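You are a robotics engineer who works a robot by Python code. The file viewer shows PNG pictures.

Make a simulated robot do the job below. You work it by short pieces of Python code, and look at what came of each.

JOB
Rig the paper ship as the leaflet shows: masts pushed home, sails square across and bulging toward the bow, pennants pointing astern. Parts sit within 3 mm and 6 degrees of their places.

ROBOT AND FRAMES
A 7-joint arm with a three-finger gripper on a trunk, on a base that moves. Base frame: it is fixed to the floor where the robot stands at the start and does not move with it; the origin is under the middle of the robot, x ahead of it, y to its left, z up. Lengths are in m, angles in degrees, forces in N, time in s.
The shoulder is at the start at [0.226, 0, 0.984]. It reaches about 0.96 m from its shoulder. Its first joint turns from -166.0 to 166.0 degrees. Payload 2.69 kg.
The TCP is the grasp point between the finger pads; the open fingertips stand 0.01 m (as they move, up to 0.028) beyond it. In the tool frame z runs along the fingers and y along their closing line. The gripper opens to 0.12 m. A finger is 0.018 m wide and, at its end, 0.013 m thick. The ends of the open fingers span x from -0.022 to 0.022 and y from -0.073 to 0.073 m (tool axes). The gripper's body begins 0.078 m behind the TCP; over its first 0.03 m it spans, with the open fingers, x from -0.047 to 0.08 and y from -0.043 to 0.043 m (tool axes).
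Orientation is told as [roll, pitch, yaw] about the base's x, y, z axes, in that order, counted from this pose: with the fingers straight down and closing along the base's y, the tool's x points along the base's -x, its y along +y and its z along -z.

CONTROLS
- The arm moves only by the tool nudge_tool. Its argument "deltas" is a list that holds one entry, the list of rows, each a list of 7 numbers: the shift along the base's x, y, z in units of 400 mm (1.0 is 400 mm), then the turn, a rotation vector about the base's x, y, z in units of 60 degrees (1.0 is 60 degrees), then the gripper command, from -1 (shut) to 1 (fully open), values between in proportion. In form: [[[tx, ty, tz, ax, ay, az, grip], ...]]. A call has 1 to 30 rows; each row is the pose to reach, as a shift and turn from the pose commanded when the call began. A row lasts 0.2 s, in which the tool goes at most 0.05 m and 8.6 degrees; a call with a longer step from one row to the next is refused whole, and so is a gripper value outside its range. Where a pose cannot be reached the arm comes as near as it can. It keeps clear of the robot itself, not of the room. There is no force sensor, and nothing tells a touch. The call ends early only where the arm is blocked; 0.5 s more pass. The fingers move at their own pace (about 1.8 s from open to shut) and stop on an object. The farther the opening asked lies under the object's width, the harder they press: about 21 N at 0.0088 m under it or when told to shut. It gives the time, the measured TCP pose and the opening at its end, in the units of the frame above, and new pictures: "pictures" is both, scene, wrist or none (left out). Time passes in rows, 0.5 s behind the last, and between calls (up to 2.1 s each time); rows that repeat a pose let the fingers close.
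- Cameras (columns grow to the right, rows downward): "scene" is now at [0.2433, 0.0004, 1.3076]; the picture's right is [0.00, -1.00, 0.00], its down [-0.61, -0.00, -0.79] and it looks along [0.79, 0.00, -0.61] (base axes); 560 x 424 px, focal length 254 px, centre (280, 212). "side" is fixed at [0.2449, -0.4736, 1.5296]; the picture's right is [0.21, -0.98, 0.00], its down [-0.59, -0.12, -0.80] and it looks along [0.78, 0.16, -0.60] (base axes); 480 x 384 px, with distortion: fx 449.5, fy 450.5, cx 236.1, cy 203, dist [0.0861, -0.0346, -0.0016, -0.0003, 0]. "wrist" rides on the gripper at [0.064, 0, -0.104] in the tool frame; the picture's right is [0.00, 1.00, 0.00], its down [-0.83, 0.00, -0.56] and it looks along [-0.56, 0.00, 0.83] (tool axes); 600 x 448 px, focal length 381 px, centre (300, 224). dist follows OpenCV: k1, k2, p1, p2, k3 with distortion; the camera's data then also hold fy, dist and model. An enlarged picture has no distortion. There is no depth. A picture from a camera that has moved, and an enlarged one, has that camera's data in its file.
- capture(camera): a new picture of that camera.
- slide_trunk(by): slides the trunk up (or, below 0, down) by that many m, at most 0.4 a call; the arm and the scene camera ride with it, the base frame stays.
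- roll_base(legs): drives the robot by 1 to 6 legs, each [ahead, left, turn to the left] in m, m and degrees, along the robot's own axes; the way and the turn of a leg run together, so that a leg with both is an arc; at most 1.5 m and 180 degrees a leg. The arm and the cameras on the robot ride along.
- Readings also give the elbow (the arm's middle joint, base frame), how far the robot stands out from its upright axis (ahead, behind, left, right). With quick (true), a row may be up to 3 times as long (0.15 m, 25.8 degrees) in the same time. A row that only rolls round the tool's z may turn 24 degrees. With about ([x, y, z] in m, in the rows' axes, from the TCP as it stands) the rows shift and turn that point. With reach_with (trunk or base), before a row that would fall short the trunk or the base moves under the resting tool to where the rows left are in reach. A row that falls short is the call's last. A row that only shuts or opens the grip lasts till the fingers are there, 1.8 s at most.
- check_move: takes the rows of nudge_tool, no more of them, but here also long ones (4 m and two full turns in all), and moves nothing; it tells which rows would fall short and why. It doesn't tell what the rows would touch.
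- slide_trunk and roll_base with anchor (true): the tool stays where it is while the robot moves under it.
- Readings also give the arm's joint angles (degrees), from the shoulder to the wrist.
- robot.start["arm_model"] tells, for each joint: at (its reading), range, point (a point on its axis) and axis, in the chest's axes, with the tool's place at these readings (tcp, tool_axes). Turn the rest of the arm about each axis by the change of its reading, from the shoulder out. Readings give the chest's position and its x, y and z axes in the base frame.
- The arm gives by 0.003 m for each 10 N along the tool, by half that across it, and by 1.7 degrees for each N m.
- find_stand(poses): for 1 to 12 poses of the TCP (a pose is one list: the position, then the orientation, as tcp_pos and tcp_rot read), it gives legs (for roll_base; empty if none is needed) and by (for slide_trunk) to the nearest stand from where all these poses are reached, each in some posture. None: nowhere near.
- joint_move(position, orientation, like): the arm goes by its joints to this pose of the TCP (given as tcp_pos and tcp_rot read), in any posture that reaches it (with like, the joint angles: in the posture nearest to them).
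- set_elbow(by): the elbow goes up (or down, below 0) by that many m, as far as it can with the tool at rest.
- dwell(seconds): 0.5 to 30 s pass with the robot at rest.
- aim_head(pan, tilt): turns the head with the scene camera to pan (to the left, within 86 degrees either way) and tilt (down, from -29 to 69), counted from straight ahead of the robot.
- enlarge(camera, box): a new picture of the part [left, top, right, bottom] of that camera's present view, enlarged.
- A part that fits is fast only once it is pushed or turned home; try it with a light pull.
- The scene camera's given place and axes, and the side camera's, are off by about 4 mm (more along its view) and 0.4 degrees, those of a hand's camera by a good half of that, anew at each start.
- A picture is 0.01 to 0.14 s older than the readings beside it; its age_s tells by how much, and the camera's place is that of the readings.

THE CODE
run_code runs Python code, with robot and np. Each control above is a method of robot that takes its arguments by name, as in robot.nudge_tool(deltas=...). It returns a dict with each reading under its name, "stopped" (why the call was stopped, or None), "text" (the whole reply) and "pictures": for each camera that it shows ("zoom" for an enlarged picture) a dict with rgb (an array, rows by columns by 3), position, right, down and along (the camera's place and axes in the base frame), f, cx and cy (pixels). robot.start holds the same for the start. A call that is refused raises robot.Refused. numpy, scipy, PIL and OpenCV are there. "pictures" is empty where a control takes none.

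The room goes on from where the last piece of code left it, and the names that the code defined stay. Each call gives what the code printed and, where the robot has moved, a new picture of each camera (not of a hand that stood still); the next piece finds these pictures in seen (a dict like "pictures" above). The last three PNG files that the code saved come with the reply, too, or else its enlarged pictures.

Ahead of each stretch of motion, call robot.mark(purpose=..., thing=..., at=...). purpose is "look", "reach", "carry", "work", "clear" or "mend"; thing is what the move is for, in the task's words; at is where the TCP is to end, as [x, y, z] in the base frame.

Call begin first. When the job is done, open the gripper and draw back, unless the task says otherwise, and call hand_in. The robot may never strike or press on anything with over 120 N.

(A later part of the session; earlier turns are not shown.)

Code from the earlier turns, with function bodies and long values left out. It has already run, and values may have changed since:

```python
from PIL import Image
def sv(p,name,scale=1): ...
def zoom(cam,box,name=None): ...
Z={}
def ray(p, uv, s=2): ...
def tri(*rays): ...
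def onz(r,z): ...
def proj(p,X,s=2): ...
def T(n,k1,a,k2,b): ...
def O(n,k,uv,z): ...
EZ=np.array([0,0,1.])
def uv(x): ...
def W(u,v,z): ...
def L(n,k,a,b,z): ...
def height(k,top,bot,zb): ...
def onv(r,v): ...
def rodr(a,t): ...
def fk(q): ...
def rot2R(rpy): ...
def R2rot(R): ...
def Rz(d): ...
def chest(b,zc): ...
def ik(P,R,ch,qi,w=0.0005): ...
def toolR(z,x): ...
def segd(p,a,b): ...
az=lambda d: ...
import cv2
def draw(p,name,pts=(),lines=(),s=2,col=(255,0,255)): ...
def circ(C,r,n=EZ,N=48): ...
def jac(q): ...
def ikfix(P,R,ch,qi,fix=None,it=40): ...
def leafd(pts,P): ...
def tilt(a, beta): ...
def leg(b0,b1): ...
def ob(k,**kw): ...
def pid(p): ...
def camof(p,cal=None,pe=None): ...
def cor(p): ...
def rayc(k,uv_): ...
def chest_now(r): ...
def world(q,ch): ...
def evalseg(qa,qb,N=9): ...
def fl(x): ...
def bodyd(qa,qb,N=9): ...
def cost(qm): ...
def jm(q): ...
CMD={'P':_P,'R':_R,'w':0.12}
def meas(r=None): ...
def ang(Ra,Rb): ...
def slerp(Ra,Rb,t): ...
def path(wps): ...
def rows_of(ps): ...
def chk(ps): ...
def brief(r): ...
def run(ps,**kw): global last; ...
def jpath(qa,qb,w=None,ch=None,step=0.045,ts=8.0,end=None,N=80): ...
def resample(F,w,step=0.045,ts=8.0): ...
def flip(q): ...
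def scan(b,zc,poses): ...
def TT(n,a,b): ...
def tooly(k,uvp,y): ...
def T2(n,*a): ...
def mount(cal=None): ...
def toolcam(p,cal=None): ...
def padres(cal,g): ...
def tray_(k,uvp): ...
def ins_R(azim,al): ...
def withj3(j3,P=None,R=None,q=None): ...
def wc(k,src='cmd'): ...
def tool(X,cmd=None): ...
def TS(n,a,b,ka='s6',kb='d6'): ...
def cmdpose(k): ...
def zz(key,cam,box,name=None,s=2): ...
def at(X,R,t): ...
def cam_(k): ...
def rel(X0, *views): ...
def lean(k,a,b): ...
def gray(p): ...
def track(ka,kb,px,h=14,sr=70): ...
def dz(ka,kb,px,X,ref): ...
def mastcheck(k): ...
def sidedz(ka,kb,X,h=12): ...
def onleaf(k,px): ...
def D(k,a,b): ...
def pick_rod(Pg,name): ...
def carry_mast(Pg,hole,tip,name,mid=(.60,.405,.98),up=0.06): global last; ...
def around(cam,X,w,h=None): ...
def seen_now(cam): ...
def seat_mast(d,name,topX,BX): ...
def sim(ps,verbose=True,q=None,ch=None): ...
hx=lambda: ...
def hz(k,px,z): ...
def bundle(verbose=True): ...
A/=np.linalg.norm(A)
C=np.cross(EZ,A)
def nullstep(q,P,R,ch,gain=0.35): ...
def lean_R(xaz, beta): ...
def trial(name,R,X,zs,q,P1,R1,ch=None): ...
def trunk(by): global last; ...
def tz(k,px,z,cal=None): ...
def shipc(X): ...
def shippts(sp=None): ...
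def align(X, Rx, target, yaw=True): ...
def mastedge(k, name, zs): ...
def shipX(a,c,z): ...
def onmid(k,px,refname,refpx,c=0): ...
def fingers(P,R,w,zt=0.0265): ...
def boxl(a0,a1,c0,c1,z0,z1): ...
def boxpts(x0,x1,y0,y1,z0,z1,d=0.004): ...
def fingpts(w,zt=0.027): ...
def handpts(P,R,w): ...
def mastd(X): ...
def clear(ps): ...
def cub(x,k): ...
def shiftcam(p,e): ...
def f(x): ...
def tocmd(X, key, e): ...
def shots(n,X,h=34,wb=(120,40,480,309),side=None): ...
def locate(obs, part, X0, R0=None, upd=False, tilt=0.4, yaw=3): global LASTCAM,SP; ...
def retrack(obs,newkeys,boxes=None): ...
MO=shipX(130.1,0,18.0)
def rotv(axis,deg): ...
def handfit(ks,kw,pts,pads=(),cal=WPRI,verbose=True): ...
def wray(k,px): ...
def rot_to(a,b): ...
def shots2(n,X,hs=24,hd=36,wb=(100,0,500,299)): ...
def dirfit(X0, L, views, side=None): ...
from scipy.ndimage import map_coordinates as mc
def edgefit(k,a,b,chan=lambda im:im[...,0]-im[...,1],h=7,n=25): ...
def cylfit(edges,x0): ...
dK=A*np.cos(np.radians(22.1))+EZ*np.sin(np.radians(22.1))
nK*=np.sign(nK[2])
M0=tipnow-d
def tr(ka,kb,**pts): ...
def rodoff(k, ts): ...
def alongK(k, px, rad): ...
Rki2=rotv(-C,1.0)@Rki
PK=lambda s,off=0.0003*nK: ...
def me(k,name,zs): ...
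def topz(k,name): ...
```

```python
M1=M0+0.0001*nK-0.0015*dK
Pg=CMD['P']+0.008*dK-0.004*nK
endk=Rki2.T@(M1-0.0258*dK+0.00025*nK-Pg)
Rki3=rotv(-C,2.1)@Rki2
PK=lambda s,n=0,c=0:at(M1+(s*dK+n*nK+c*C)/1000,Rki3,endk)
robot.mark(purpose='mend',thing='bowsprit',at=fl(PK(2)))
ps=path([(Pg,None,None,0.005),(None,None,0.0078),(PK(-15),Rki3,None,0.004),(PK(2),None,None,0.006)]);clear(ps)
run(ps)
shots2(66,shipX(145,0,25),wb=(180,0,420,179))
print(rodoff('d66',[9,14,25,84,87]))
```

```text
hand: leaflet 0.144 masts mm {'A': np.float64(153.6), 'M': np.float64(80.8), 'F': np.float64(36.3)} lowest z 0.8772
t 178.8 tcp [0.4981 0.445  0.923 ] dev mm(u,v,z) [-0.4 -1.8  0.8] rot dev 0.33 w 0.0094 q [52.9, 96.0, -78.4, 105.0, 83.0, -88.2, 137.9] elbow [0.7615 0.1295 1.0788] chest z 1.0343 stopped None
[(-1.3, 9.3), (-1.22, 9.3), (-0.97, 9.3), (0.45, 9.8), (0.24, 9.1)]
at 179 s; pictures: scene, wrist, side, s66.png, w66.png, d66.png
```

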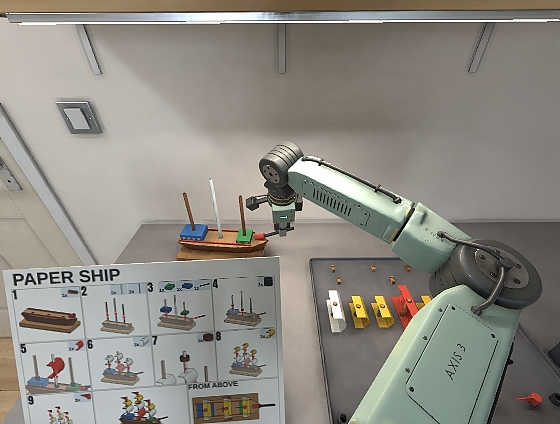

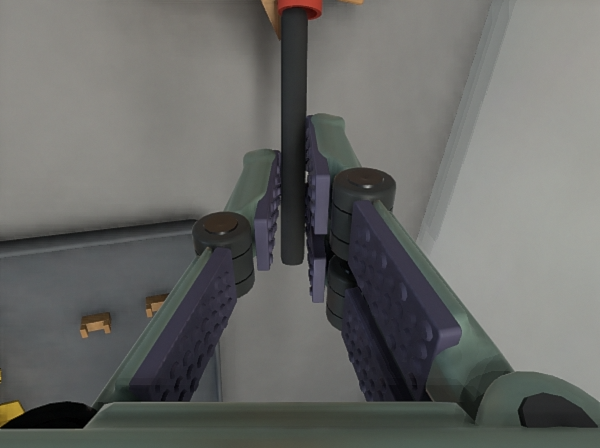

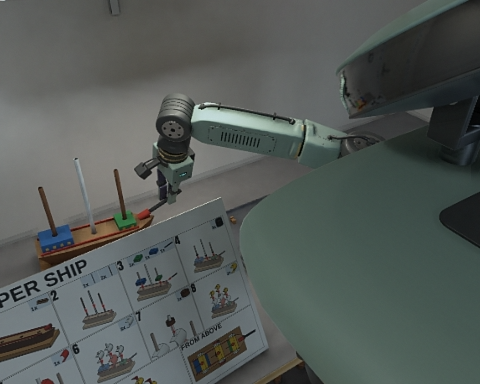

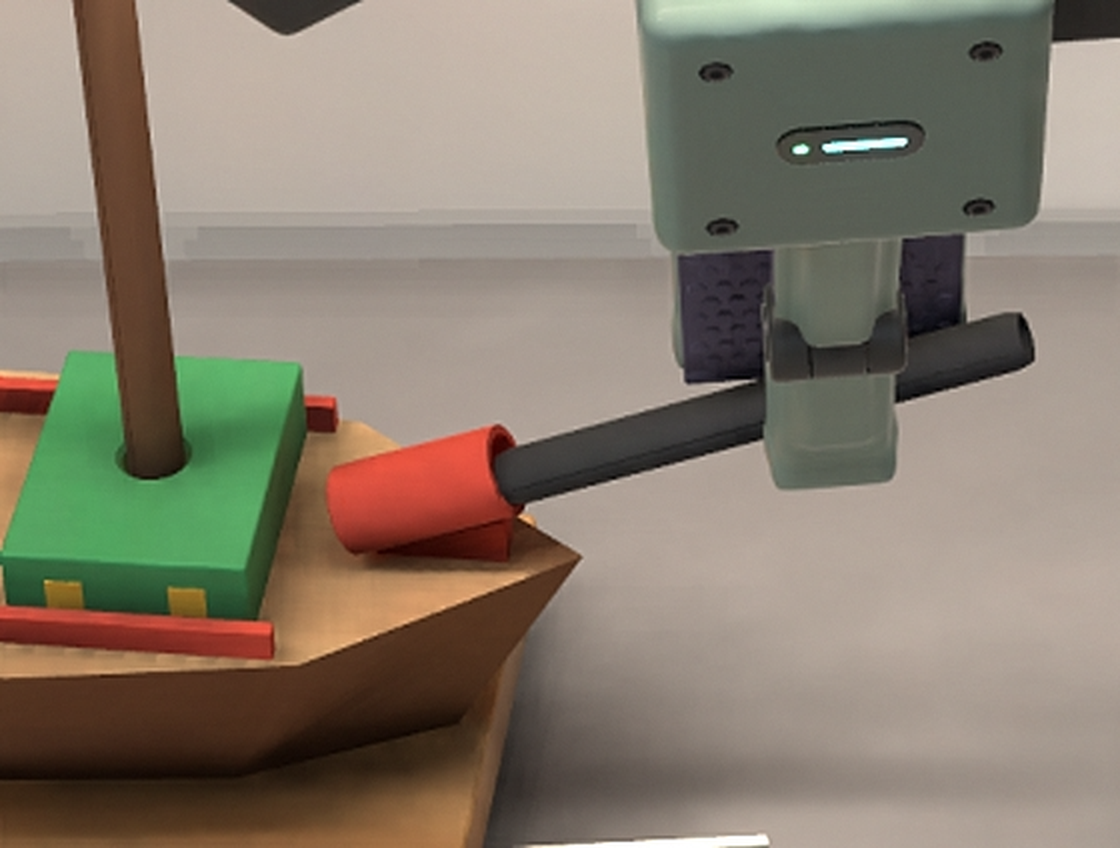

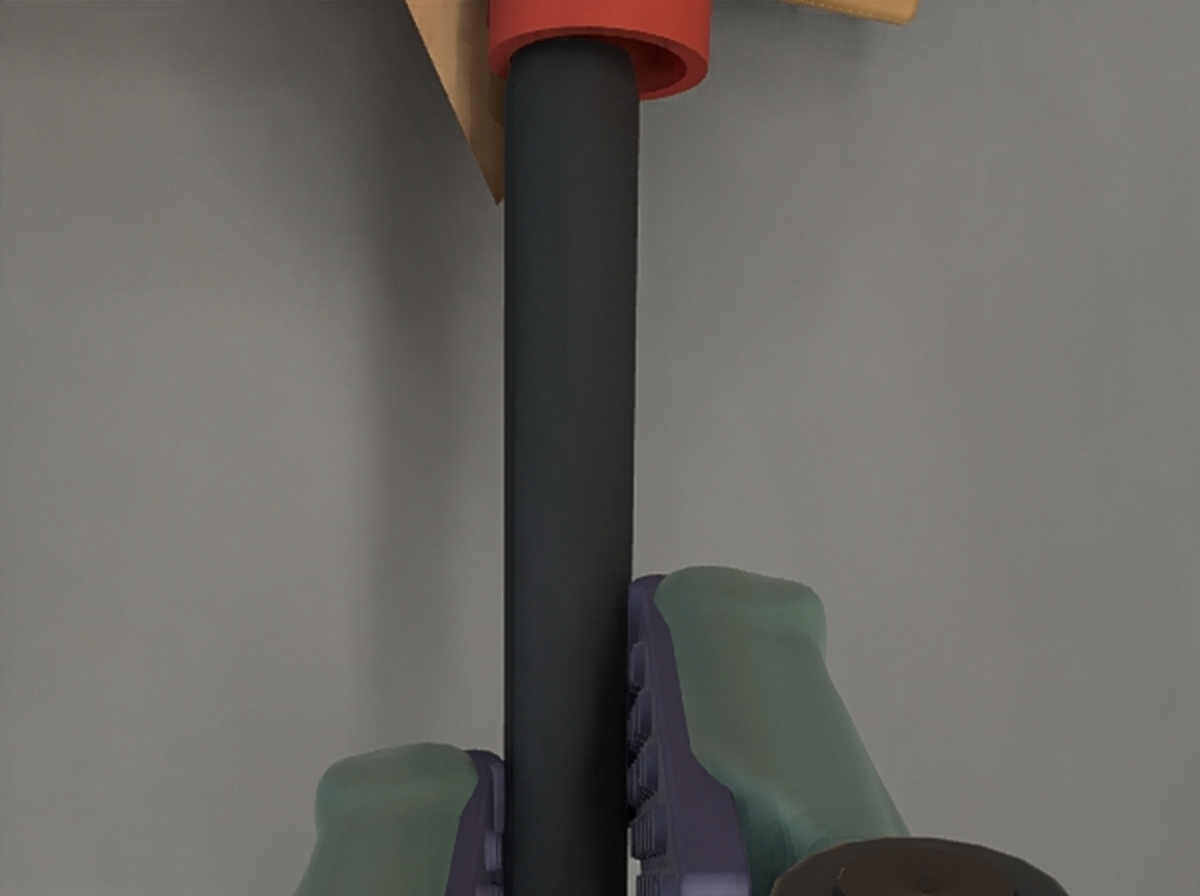

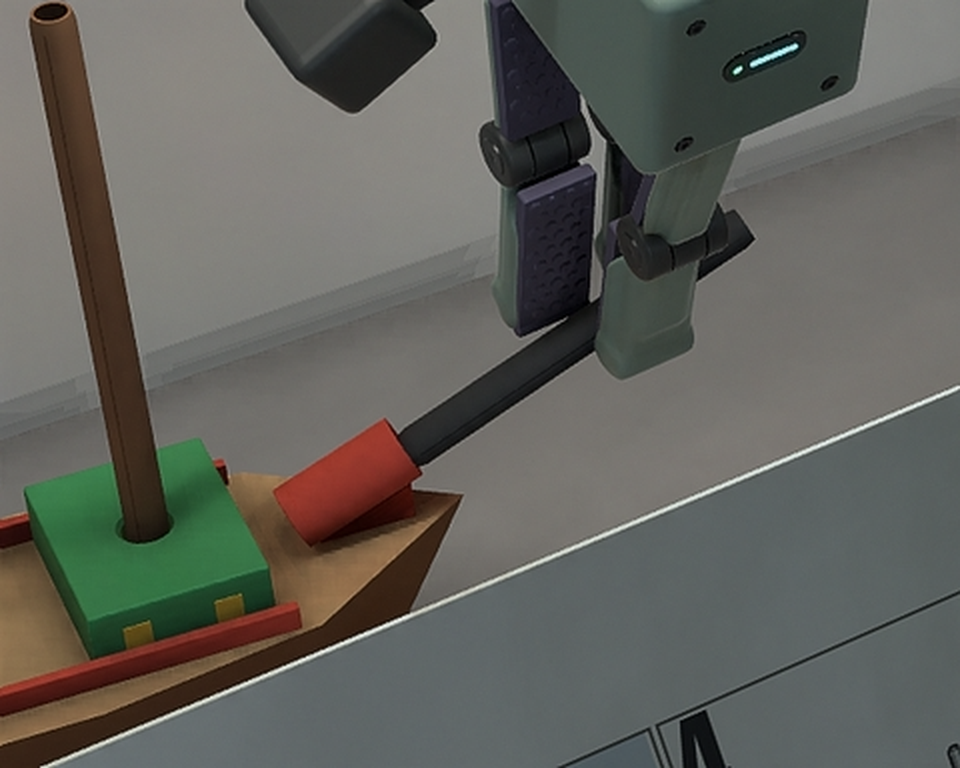

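```python
x=dirfit(MO,0.085,[('d66',(407.5,452),(745,224),0.2),('s66',(525,475),(1023,340),0.3),('w66',(573,55),(567,890),0.2)])
print(rodoff('s66',[9,14,25,84]),rodoff('s63',[9,14,25,84]))
o,d_=ray(cam_('d66'),(745,224));X=tri((o,d_),(MO,dK))[0];s_now=(X-MO)@dK*1000-89.6;print('tip s',s_now)
```

```text
pitch, yaw [22.03  2.04] [-0.3  0.3  0. ]
[(-1.42, 9.3), (-1.33, 9.4), (-1.14, 9.4), (-0.03, 9.3)] [(-0.06, 9.3), (-0.01, 9.3), (0.01, 9.3), (0.28, 9.3)]
tip s 0.05314454731134788
at 179 s; pictures: none, as the robot has not moved
```

```python
endk=endk+CMD['R'].T@(-0.002*dK)      # the tip really stands at the mouth
M2=CMD['P']+CMD['R']@endk+0.0018*C+0.0005*nK
Rki4=rotv(nK,-2.0*np.cos(np.radians(22)))@CMD['R']
PK=lambda s,n=0,c=0:at(M2+(s*dK+n*nK+c*C)/1000,Rki4,endk)
robot.mark(purpose='work',thing='bowsprit',at=fl(PK(-26)))
run(path([(PK(0),Rki4,None,0.002),(PK(-5),None,None,0.003),(PK(-22.5),None,None,0.005)]))
shots2(67,shipX(145,0,25),wb=(180,0,420,179))
print(rodoff('d67',[5,9,14,62,64]),rodoff('s67',[9,14,58,62]))
```

```text
t 180.5 tcp [0.4775 0.4478 0.9147] dev mm(u,v,z) [ 0.2 -0.8  0.6] rot dev 0.09 w 0.0094 q [50.2, 95.6, -79.4, 105.2, 81.1, -88.3, 142.2] elbow [0.7457 0.1434 1.0773] chest z 1.0343 stopped None
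[(0.01, 9.3), (0.03, 9.3), (0.05, 9.3), (0.41, 9.5), (0.31, 9.2)] [(-0.12, 9.3), (-0.12, 9.3), (0.79, 10.7), (0.1, 9.3)]
at 181 s; pictures: scene, wrist, side, s67.png, w67.png, d67.png
```

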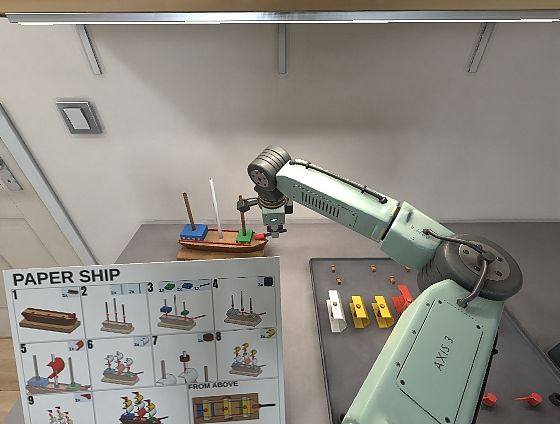

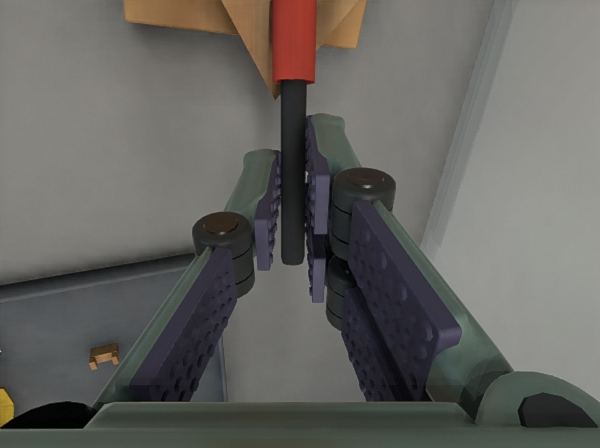

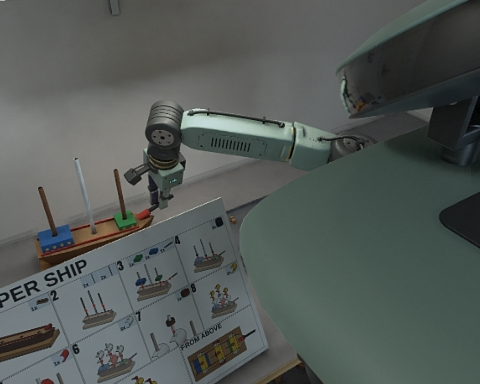

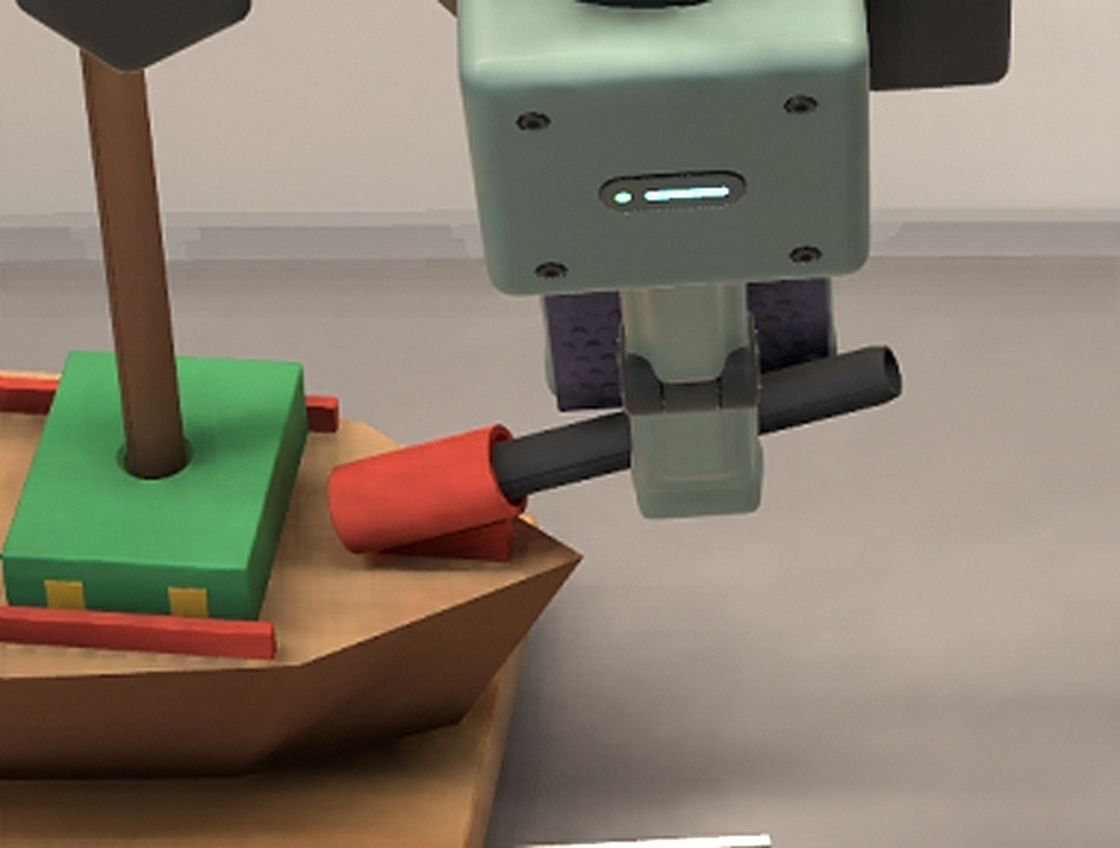

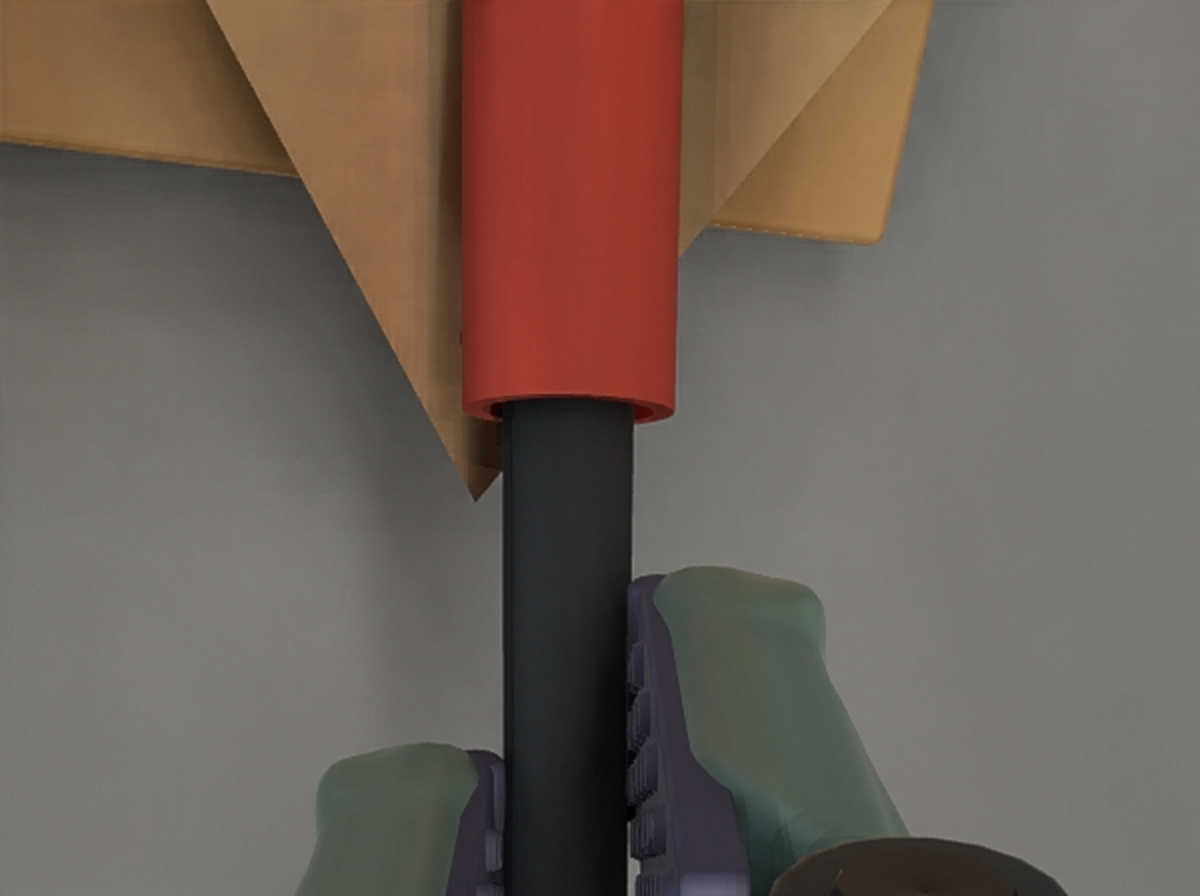

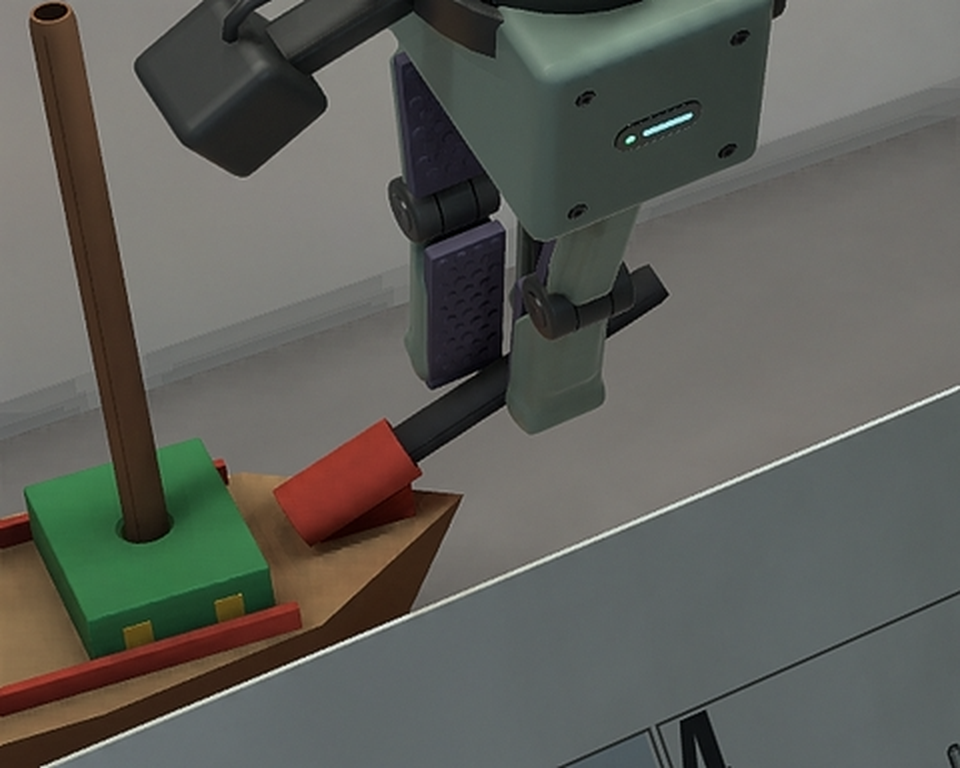

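```python
run(path([(PK(-26),None,None,0.0012),(PK(-27.5,-0.3),None,None,0.001),(PK(-30,-0.3),None,None,0.0013),(None,None,None)]))
shots2(68,shipX(145,0,25),wb=None)
print(rodoff('d68',[4,7,58,60]))
run(path([(None,None,0.017)]))
shots2(69,shipX(145,0,25),wb=(180,0,420,179))
print(rodoff('d69',[4,7,58,60]))
tr('d61','d68',bow=(455,497),rodend=(647,287));tr('d61','d69',bow=(455,497),rodend=(647,287))
```

```text
t 182.2 tcp [0.4721 0.4496 0.9126] dev mm(u,v,z) [1.7 0.4 1.6] rot dev 0.30 w 0.0094 q [49.4, 95.4, -79.7, 105.1, 80.7, -88.3, 142.8] elbow [0.7436 0.1456 1.0756] chest z 1.0343 stopped None
[(-0.29, 9.3), (-0.26, 9.3), (-0.06, 9.3), (-0.04, 9.3)]
t 182.8 tcp [0.4693 0.4479 0.9108] dev mm(u,v,z) [-1.2 -1.3 -0.2] rot dev 0.30 w 0.0174 q [49.3, 95.3, -79.8, 105.1, 80.6, -88.3, 143.0] elbow [0.7427 0.1442 1.0743] chest z 1.0342 stopped None
[(-0.65, 9.3), (-0.71, 9.4), (-2.0, 9.3), (-2.05, 9.3)]
{'bow': [-0.0, -0.0], 'rodend': [2.1, 2.3]}
{'bow': [0.2, -0.1], 'rodend': [7.6, 9.9]}
at 183 s; pictures: scene, wrist, side, s69.png, w69.png, d69.png
```

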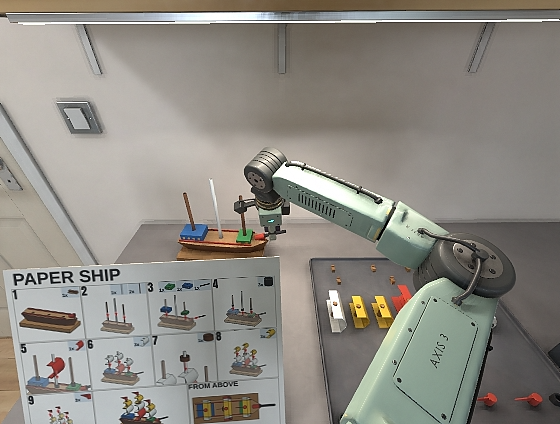

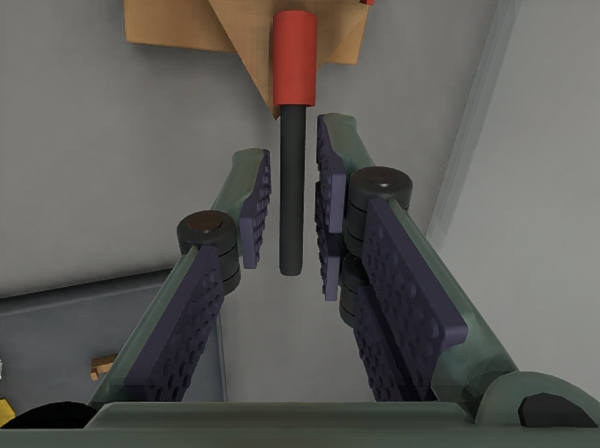

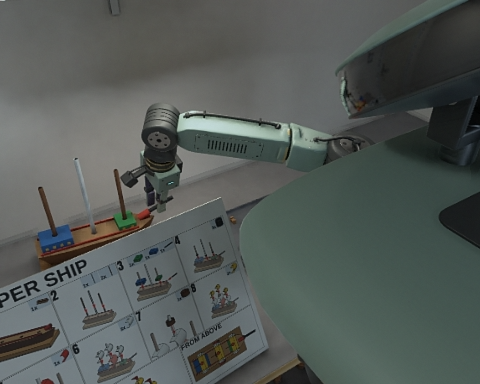

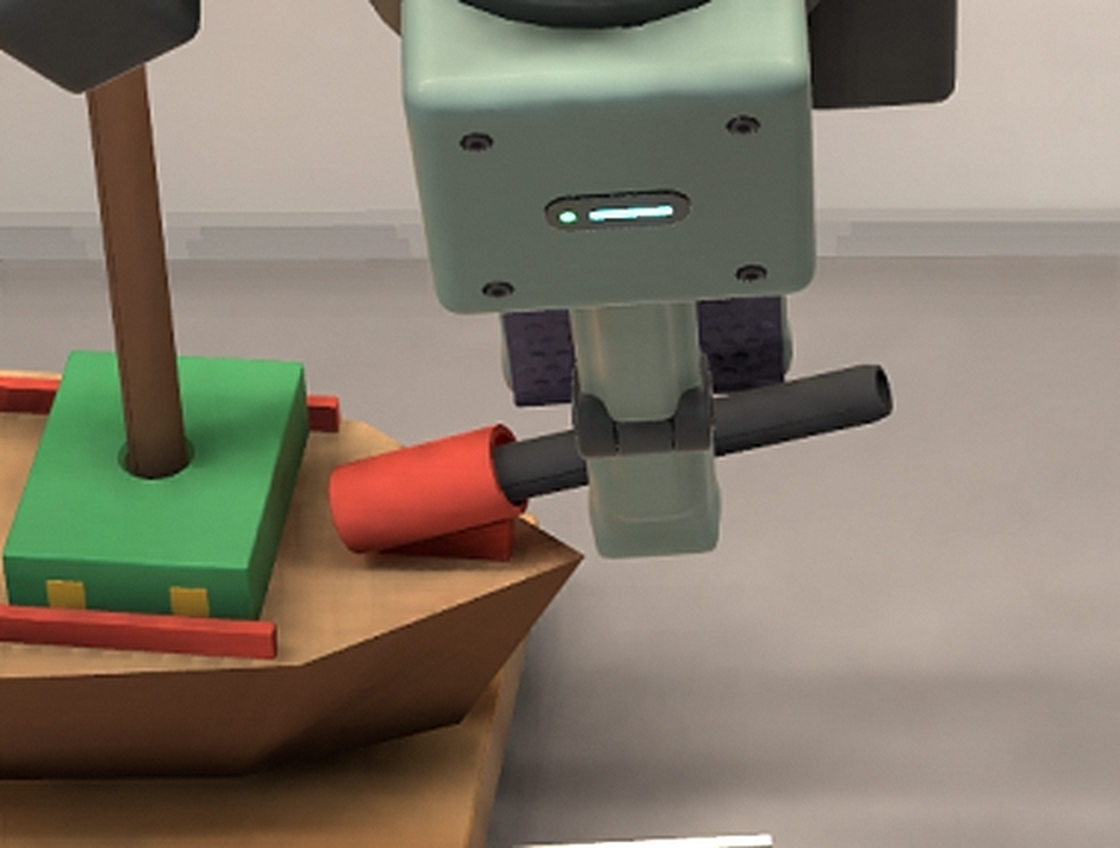

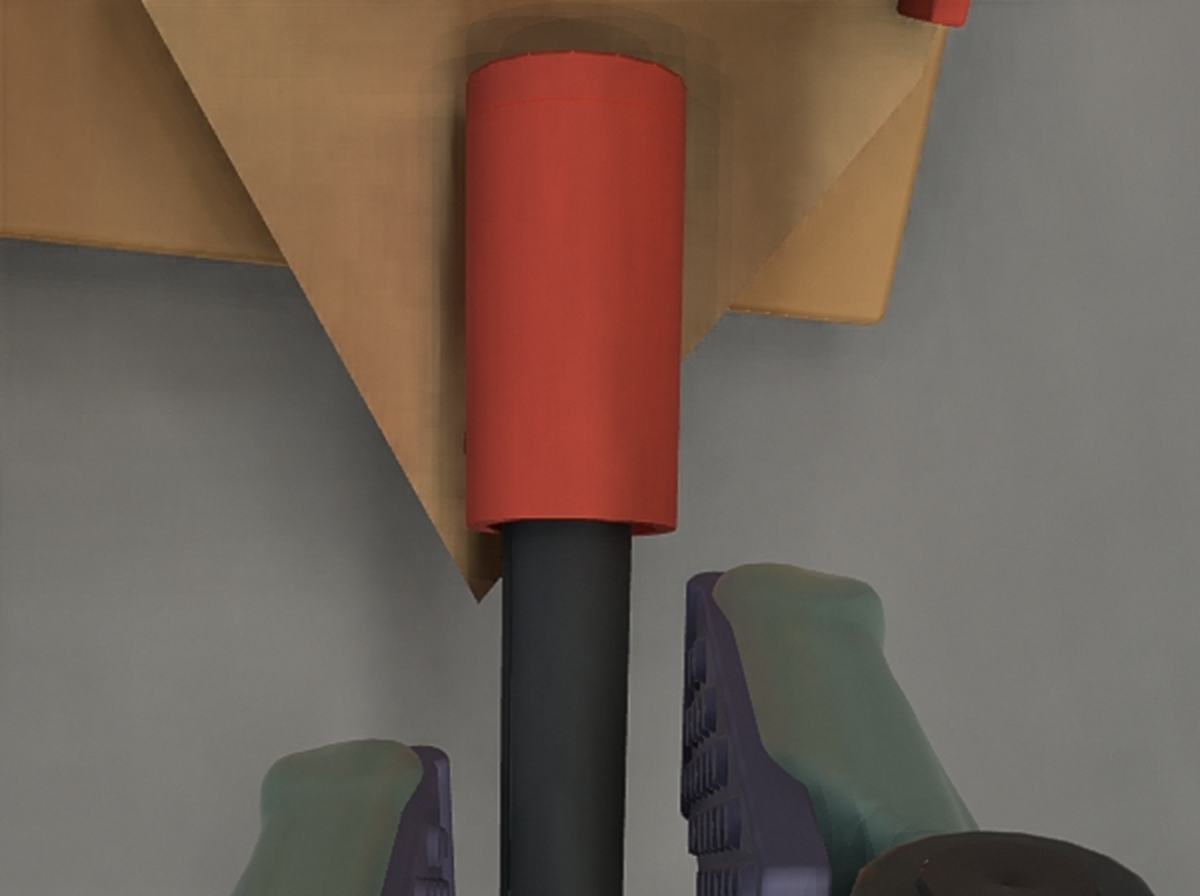

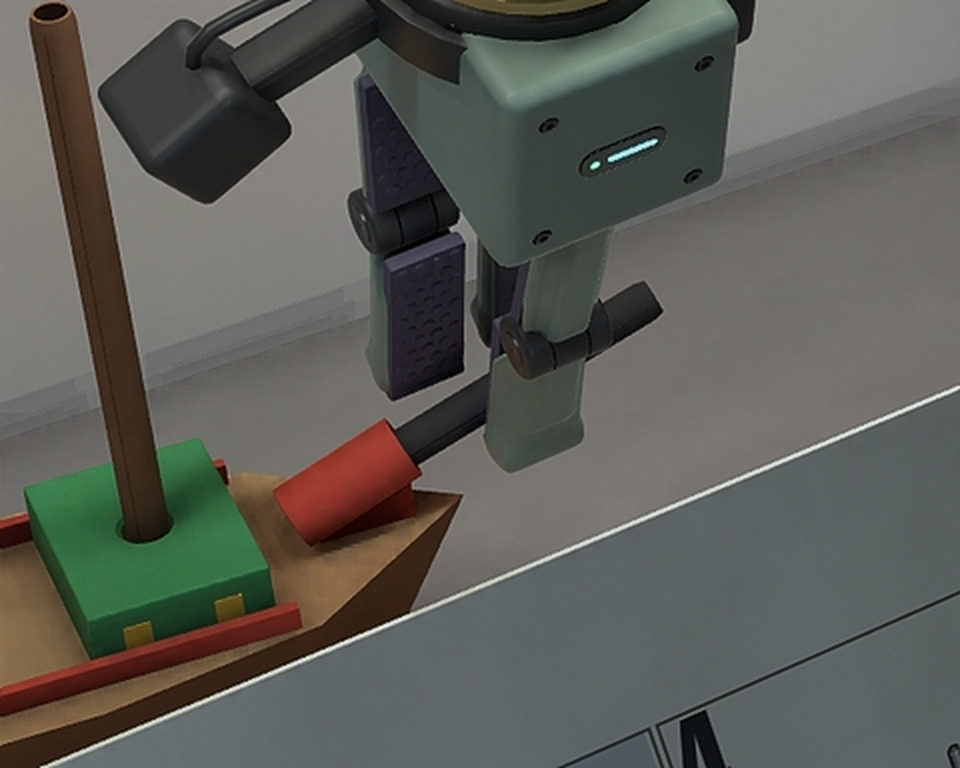

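```python
def ecc(ka,kb,box):
    x0,y0,x1,y1=[v//2 for v in box];a=gray(Z[ka])[y0:y1,x0:x1].astype(np.float32);b=gray(Z[kb])[y0:y1,x0:x1].astype(np.float32)
    M=np.eye(2,3,dtype=np.float32)
    try:cc,M=cv2.findTransformECC(a,b,M,cv2.MOTION_TRANSLATION,(3,100,1e-6),None,3)
    except Exception as e:return None
    return np.round(M[:,2]*2,2).tolist()
for k in ['d28','d29','d30','d31','d32','d37','d40','d41','d42','d43','d44','d45','d48']:
    if Z[k]['rgb'].shape!=Z['d28']['rgb'].shape or abs(Z[k]['cx']-Z['d28']['cx'])>1:print(k,'other box');continue
    print(k,'t %.1f w %.4f'%(Z[k]['rd']['clock'],Z[k]['rd']['width']),'bow',ecc('d28',k,(700,590,790,660)),'Mtop',ecc('d28',k,(66,100,136,160)),'Ftop',ecc('d28',k,(404,196,474,256)),'F',me(k,'F',[0.008,0.03,0.06,0.11,0.138]))
print('px/mm',np.linalg.norm(proj(cam_('d28'),shipX(72,0,140))-proj(cam_('d28'),shipX(73,0,140))))
im=np.hstack([Z[k]['rgb'] for k in ('d28','d43')]);Image.fromarray(im.astype('uint8')).resize((1440,576)).save('a.png')
im=np.hstack([Z[k]['rgb'] for k in ('dg','dj')]);Image.fromarray(im.astype('uint8')).resize((1440,576)).save('b.png')
```

```text
d28 t 102.5 w 0.0266 bow None Mtop None Ftop None F  -0.10  -0.18  -1.13    -    -0.45
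d29 t 104.7 w 0.0094 bow None Mtop None Ftop None F   0.06   0.14   0.26   0.41   0.52
d30 t 106.9 w 0.0094 bow None Mtop None Ftop None F  -0.03  -0.10  -0.15    -    -0.27
d31 t 110.7 w 0.0094 bow None Mtop None Ftop None F   0.09   0.18   0.28   0.52   0.63
d32 t 112.3 w 0.0094 bow None Mtop None Ftop None F  -0.10  -0.17  -0.21  -0.30  -0.39
d37 other box
d40 t 129.8 w 0.0400 bow None Mtop None Ftop None F  -0.07  -0.12  -0.14    -    -0.47
d41 t 131.9 w 0.0400 bow None Mtop None Ftop None F  -0.12    -      -    -0.38    -  
d42 other box
d43 t 132.6 w 0.0454 bow None Mtop None Ftop None F    -     0.13   0.12   0.07    -  
d44 other box
d45 t 134.9 w 0.0489 bow None Mtop None Ftop None F    -     0.13    -      -      -  
d48 t 142.1 w 0.0722 bow None Mtop None Ftop None F    -    -0.03  -0.12  -0.22  -0.30
px/mm 4.133996818864457
at 183 s; pictures: a.png, b.png
```

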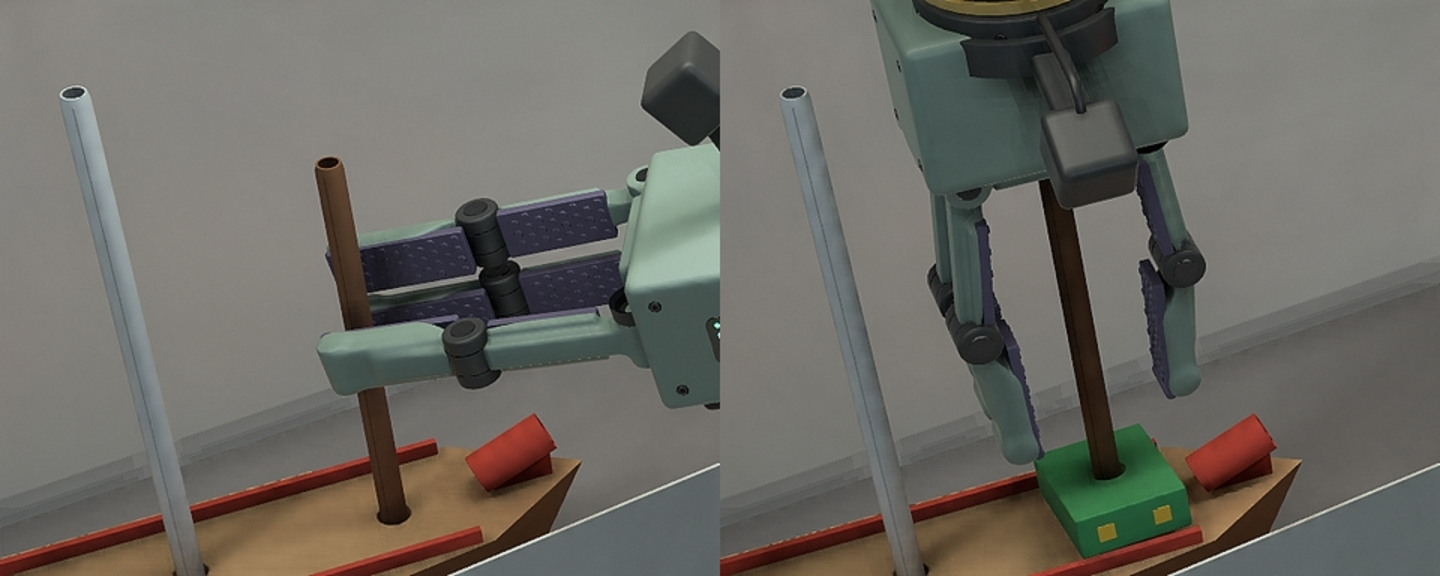

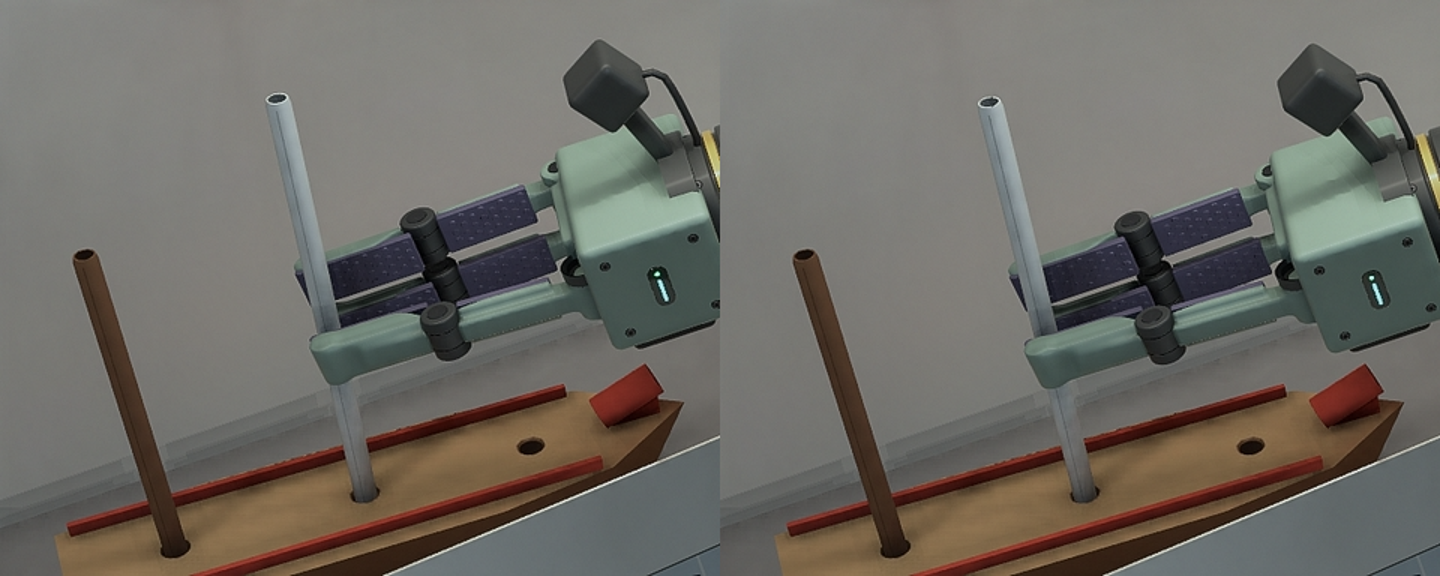

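```python
for k in ['d29','d30','d31','d32','d40','d41','d43','d45','d48']:
    print(k,'t %.1f'%Z[k]['rd']['clock'],{n:np.round(track('d28',k,p,h=11,sr=30)[0]/4.13,2).tolist() for n,p in dict(bow=(760,620),sock=(690,590),Mtop=(100,128),Mmid=(150,350),Ftop=(438,222),leaf=(900,640)).items()},'M',me(k,'M',[0.03,0.1,0.15,0.18]))
print('d28 M',me('d28','M',[0.03,0.1,0.15,0.18]))
for k in ['d51','d52','d53','d55']:
    print(k,{n:np.round(track('d50',k,p,h=9,sr=30)[0]/2.8,2).tolist() for n,p in dict(bow=(878,442),Mtop=(436,114),Ftop=(665,178),stern=(228,685)).items()})
```

```text
d29 t 104.7 {'bow': [-0.05, -0.06], 'sock': [-0.91, 0.99], 'Mtop': [-0.0, -0.0], 'Mmid': [0.0, -0.03], 'Ftop': [1.01, 0.05], 'leaf': [-8.2, 3.4]} M  -0.19  -0.51  -0.63  -0.44
d30 t 106.9 {'bow': [-0.04, -0.05], 'sock': [-6.26, 4.39], 'Mtop': [-0.0, 0.0], 'Mmid': [-0.01, 0.01], 'Ftop': [-0.62, -4.2], 'leaf': [-8.19, 3.4]} M  -0.18  -0.52  -0.63  -0.45
d31 t 110.7 {'bow': [-0.05, -0.07], 'sock': [-0.84, 1.01], 'Mtop': [0.0, 0.0], 'Mmid': [0.0, -0.03], 'Ftop': [1.14, 0.02], 'leaf': [-8.2, 3.4]} M  -0.20  -0.52  -0.63  -0.48
d32 t 112.3 {'bow': [-0.05, -0.05], 'sock': [-0.13, 0.41], 'Mtop': [-0.0, 0.0], 'Mmid': [0.01, -0.05], 'Ftop': [0.03, -0.03], 'leaf': [-8.2, 3.4]} M  -0.22  -0.50  -0.63  -0.46
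d40 t 129.8 {'bow': [-0.31, 0.65], 'sock': [-8.21, 5.32], 'Mtop': [-0.16, 0.04], 'Mmid': [6.68, 4.58], 'Ftop': [0.04, -0.21], 'leaf': [0.03, 0.01]} M  -0.19  -0.45  -0.56    -  
d41 t 131.9 {'bow': [-0.31, 0.69], 'sock': [-4.82, 3.39], 'Mtop': [-0.21, 0.02], 'Mmid': [6.82, 4.65], 'Ftop': [8.0, 5.85], 'leaf': [0.09, 0.04]} M  -0.23  -0.44  -0.57    -  
d43 t 132.6 {'bow': [-0.3, 0.69], 'sock': [-8.2, 5.31], 'Mtop': [-0.2, 0.02], 'Mmid': [6.8, 4.61], 'Ftop': [8.03, 5.9], 'leaf': [0.06, 0.03]} M  -0.04  -0.44  -0.58    -  
d45 t 134.9 {'bow': [0.01, 0.06], 'sock': [2.26, -1.44], 'Mtop': [-0.0, -0.0], 'Mmid': [-0.04, -0.3], 'Ftop': [-7.32, -0.85], 'leaf': [-8.25, 3.38]} M  -0.13  -0.69  -0.65  -0.38
d48 t 142.1 {'bow': [0.04, 0.08], 'sock': [-5.34, 3.38], 'Mtop': [0.0, 0.0], 'Mmid': [0.01, -0.06], 'Ftop': [0.18, 0.26], 'leaf': [-8.26, 3.38]} M  -0.16  -0.51  -0.63  -0.46
d28 M  -0.19  -0.51  -0.63  -0.49
d51 {'bow': [-0.02, 0.01], 'Mtop': [-0.01, 0.01], 'Ftop': [-0.0, -0.0], 'stern': [0.0, -0.01]}
d52 {'bow': [-0.01, 0.04], 'Mtop': [-0.01, 0.01], 'Ftop': [-0.01, 0.0], 'stern': [-0.01, -0.01]}
d53 {'bow': [-0.02, 0.02], 'Mtop': [4.39, 4.95], 'Ftop': [0.1, 0.94], 'stern': [-0.04, -0.03]}
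d55 {'bow': [-0.02, 0.0], 'Mtop': [-0.18, 0.06], 'Ftop': [0.02, -0.02], 'stern': [0.03, 0.1]}
at 183 s; pictures: none, as the robot has not moved
```

```python
def deckview(k,name,z=0,R=9,ppm=22):
    c=cam_(k);X0=shippts()['h'+name]+z*EZ;v=X0-c['position'];v[2]=0;v/=np.linalg.norm(v);r=np.cross(v,EZ)
    g=np.arange(-R,R,1/ppm);X=X0+(g[None,:,None]*r-g[:,None,None]*v)/1000
    d=X-c['position'];zc=d@c['along'];x=d@c['right']/zc*c['f']+c['cx']-.5;y=d@c['down']/zc*c['f']+c['cy']-.5
    im=cv2.remap(Z[k]['rgb'].astype('uint8'),x.astype('f4'),y.astype('f4'),cv2.INTER_CUBIC)
    im=np.clip(im.astype(float)*1.5,0,255).astype('uint8');cv2.putText(im,k+name,(5,20),0,0.7,(255,255,255),2);return im
print([k for k in Z if Z[k]['cam']=='wrist'])
rows=[[deckview('w53','A'),deckview('w53','M'),deckview('w46','M')],[deckview('d65m','M'),deckview('d19','A'),deckview('d28','F')]]
Image.fromarray(np.vstack([np.hstack(r) for r in rows])).save('a.png')
```

```text
['wrist_all', 'w2a', 'w2b', 'w2c', 'w2d', 'w035', 'w3', 'w3f', 'w3s', 'w4', 'w5', 'w6', 'w6t', 'w6h', 'w7', 'w8', 'w15', 'w16', 'w18', 'w20', 'w21', 'w25', 'w26', 'w28', 'w32', 'w34', 'w35', 'w35b', 'w36', 'w37', 'w38', 'w39', 'w40', 'w41', 'w42', 'w44', 'w45', 'w46', 'w47', 'w48', 'w48b', 'w48c', 'w48d', 'w48e', 'w49', 'w50', 'w51', 'w52', 'w53', 'w54', 'w55', 'w56', 'w57', 'w58', 'w60', 'w63', 'w65', 'w66', 'w67', 'w69']
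at 183 s; pictures: a.png
```

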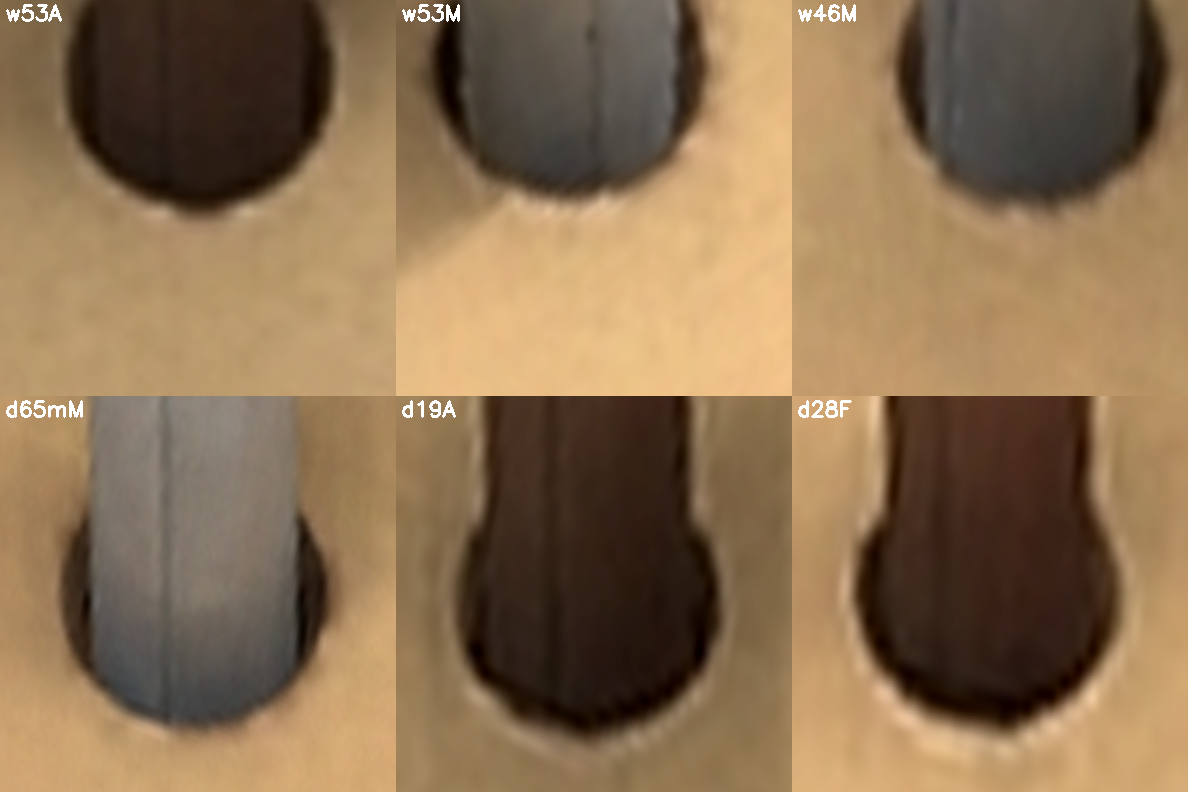

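```python
def topc(k,name,show=False):
    # middle of the mast top's dark opening, on the level of the top: (a,c) in mm from the model
    c=cam_(k);X0=shippts()['t'+name];ppm=20;g=np.arange(-7,7,1/ppm);X=X0+(g[None,:,None]*A-g[:,None,None]*C)/1000
    d=X-c['position'];zc=d@c['along'];x=d@c['right']/zc*c['f']+c['cx']-.5;y=d@c['down']/zc*c['f']+c['cy']-.5
    if x.min()<0 or y.min()<0 or x.max()>Z[k]['rgb'].shape[1] or y.max()>Z[k]['rgb'].shape[0]:return None
    im=cv2.remap(Z[k]['rgb'].astype('f4'),x.astype('f4'),y.astype('f4'),cv2.INTER_CUBIC);gr=im.mean(2)
    if show:return im
    a=c_=0
    for it in range(12):
        rr=np.hypot(g[None,:]-a,-g[:,None]-c_);ins=np.median(gr[rr<1.5]);rim=np.percentile(gr[(rr>3.3)&(rr<4.2)],50)
        w_=np.clip((rim-gr)/(rim-ins+1e-6)*2-0.5,0,1)*(rr<4.0)
        if w_.sum()<1 or rim-ins<12:return None
        a=(w_*g[None,:]).sum()/w_.sum();c_=(w_*-g[:,None]).sum()/w_.sum()
    return round(float(a),2),round(float(c_),2)
for k in ['d15','d19','d21','dj','dk','d26','d28','d32','d37','d40','d41','d42','d43','d44','d45','d48','d50','d55','d57','d65','d69']:
    print(k,'t %.1f'%Z[k]['rd']['clock'],{n:topc(k,n) for n in 'AMF'},Z[k]['rgb'].shape[:2],round(Z[k]['f']),round(Z[k]['cx'],1))
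Image.fromarray(np.clip(np.hstack([topc(k,'F',True) for k in ('d28','d32','d48','d69')])*1.6,0,255).astype('uint8')).save('a.png')
```

```text
d15 t 47.8 {'A': (-0.63, -0.03), 'M': None, 'F': None} (384, 480) 1979 982.0
d19 t 55.8 {'A': (-0.66, -0.18), 'M': None, 'F': None} (384, 480) 1979 982.0
d21 t 68.7 {'A': None, 'M': None, 'F': None} (384, 480) 2674 1070.9
dj t 87.5 {'A': (-0.54, -0.18), 'M': (-0.58, -0.26), 'F': None} (384, 480) 1608 746.7
dk t 91.7 {'A': (-0.55, -0.17), 'M': (-0.58, -0.26), 'F': None} (384, 480) 1608 746.7
d26 t 97.7 {'A': None, 'M': None, 'F': None} (384, 480) 2668 894.3
d28 t 102.5 {'A': None, 'M': (-0.6, -0.24), 'F': (-0.36, 0.51)} (384, 480) 1972 744.2
d32 t 112.3 {'A': None, 'M': (-0.6, -0.24), 'F': (-0.31, 0.53)} (384, 480) 1972 744.2
d37 t 127.5 {'A': None, 'M': None, 'F': None} (384, 480) 2717 965.3
d40 t 129.8 {'A': None, 'M': (-0.63, -0.27), 'F': (-0.2, 0.4)} (384, 480) 1972 744.2
d41 t 131.9 {'A': None, 'M': (-0.64, -0.23), 'F': None} (384, 480) 1972 744.2
d42 t 132.6 {'A': None, 'M': None, 'F': None} (384, 480) 2710 904.6
d43 t 132.6 {'A': None, 'M': (-0.64, -0.23), 'F': None} (384, 480) 1972 744.2
d44 t 134.9 {'A': None, 'M': None, 'F': None} (384, 480) 2710 904.6
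d45 t 134.9 {'A': None, 'M': (-0.6, -0.24), 'F': None} (384, 480) 1972 744.2
d48 t 142.1 {'A': None, 'M': (-0.6, -0.24), 'F': (-0.31, -0.08)} (384, 480) 1972 744.2
d50 t 148.8 {'A': None, 'M': (-0.57, -0.31), 'F': (-0.31, -0.2)} (384, 480) 1316 682.1
d55 t 159.9 {'A': (-0.57, -0.25), 'M': (-0.64, -0.37), 'F': (-0.29, -0.19)} (384, 480) 1316 682.1
d57 t 165.0 {'A': None, 'M': None, 'F': None} (384, 480) 2407 666.5
d65 t 176.1 {'A': None, 'M': None, 'F': None} (384, 480) 2407 666.5
d69 t 182.8 {'A': None, 'M': None, 'F': None} (384, 480) 2407 666.5
Traceback (most recent call last):
  File "code148", line 17, in <module>
    Image.fromarray(np.clip(np.hstack([topc(k,'F',True) for k in ('d28','d32','d48','d69')])*1.6,0,255).astype('uint8')).save('a.png')
                            ~~~~~~~~~^^^^^^^^^^^^^^^^^^^^^^^^^^^^^^^^^^^^^^^^^^^^^^^^^^^^^^^
ValueError: all the input arrays must have same number of dimensions, but the array at index 0 has 3 dimension(s) and the array at index 3 has 1 dimension(s)
at 183 s; pictures: none, as the robot has not moved
```

```python
def sprit(k):
    s,m=track('d69',k,(654,297),h=9,sr=25);print(k,'rod end out by %.2f mm'%(-(s@np.array([-3.79,2.45]))/20.4),'up %.2f'%((s@np.array([-2.45,-3.79]))/20.4),round(float(m),3),rodoff(k,[4,7,59,61]))
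robot.mark(purpose='work',thing='bowsprit',at=fl(PK(-28.6,-0.9)))
run(path([(PK(-30,-0.9),None,0.0084),(None,None,None),(None,None,None),(PK(-28.6,-0.9),None,None,0.0008)]))
shots2(70,shipX(145,0,25),wb=None);sprit('d70')
```

```text
t 184.4 tcp [0.4697 0.4479 0.9103] dev mm(u,v,z) [-2.3 -1.1 -0.7] rot dev 0.26 w 0.0092 q [49.5, 96.3, -80.2, 105.1, 81.4, -87.5, 143.0] elbow [0.7445 0.1468 1.0757] chest z 1.0324 stopped None
d70 rod end out by 0.09 mm up 0.14 0.995 [(-0.63, 9.3), (-0.69, 9.3), (-1.83, 9.3), (-1.87, 9.2)]
at 184 s; pictures: scene, wrist, side, s70.png, d70.png
```

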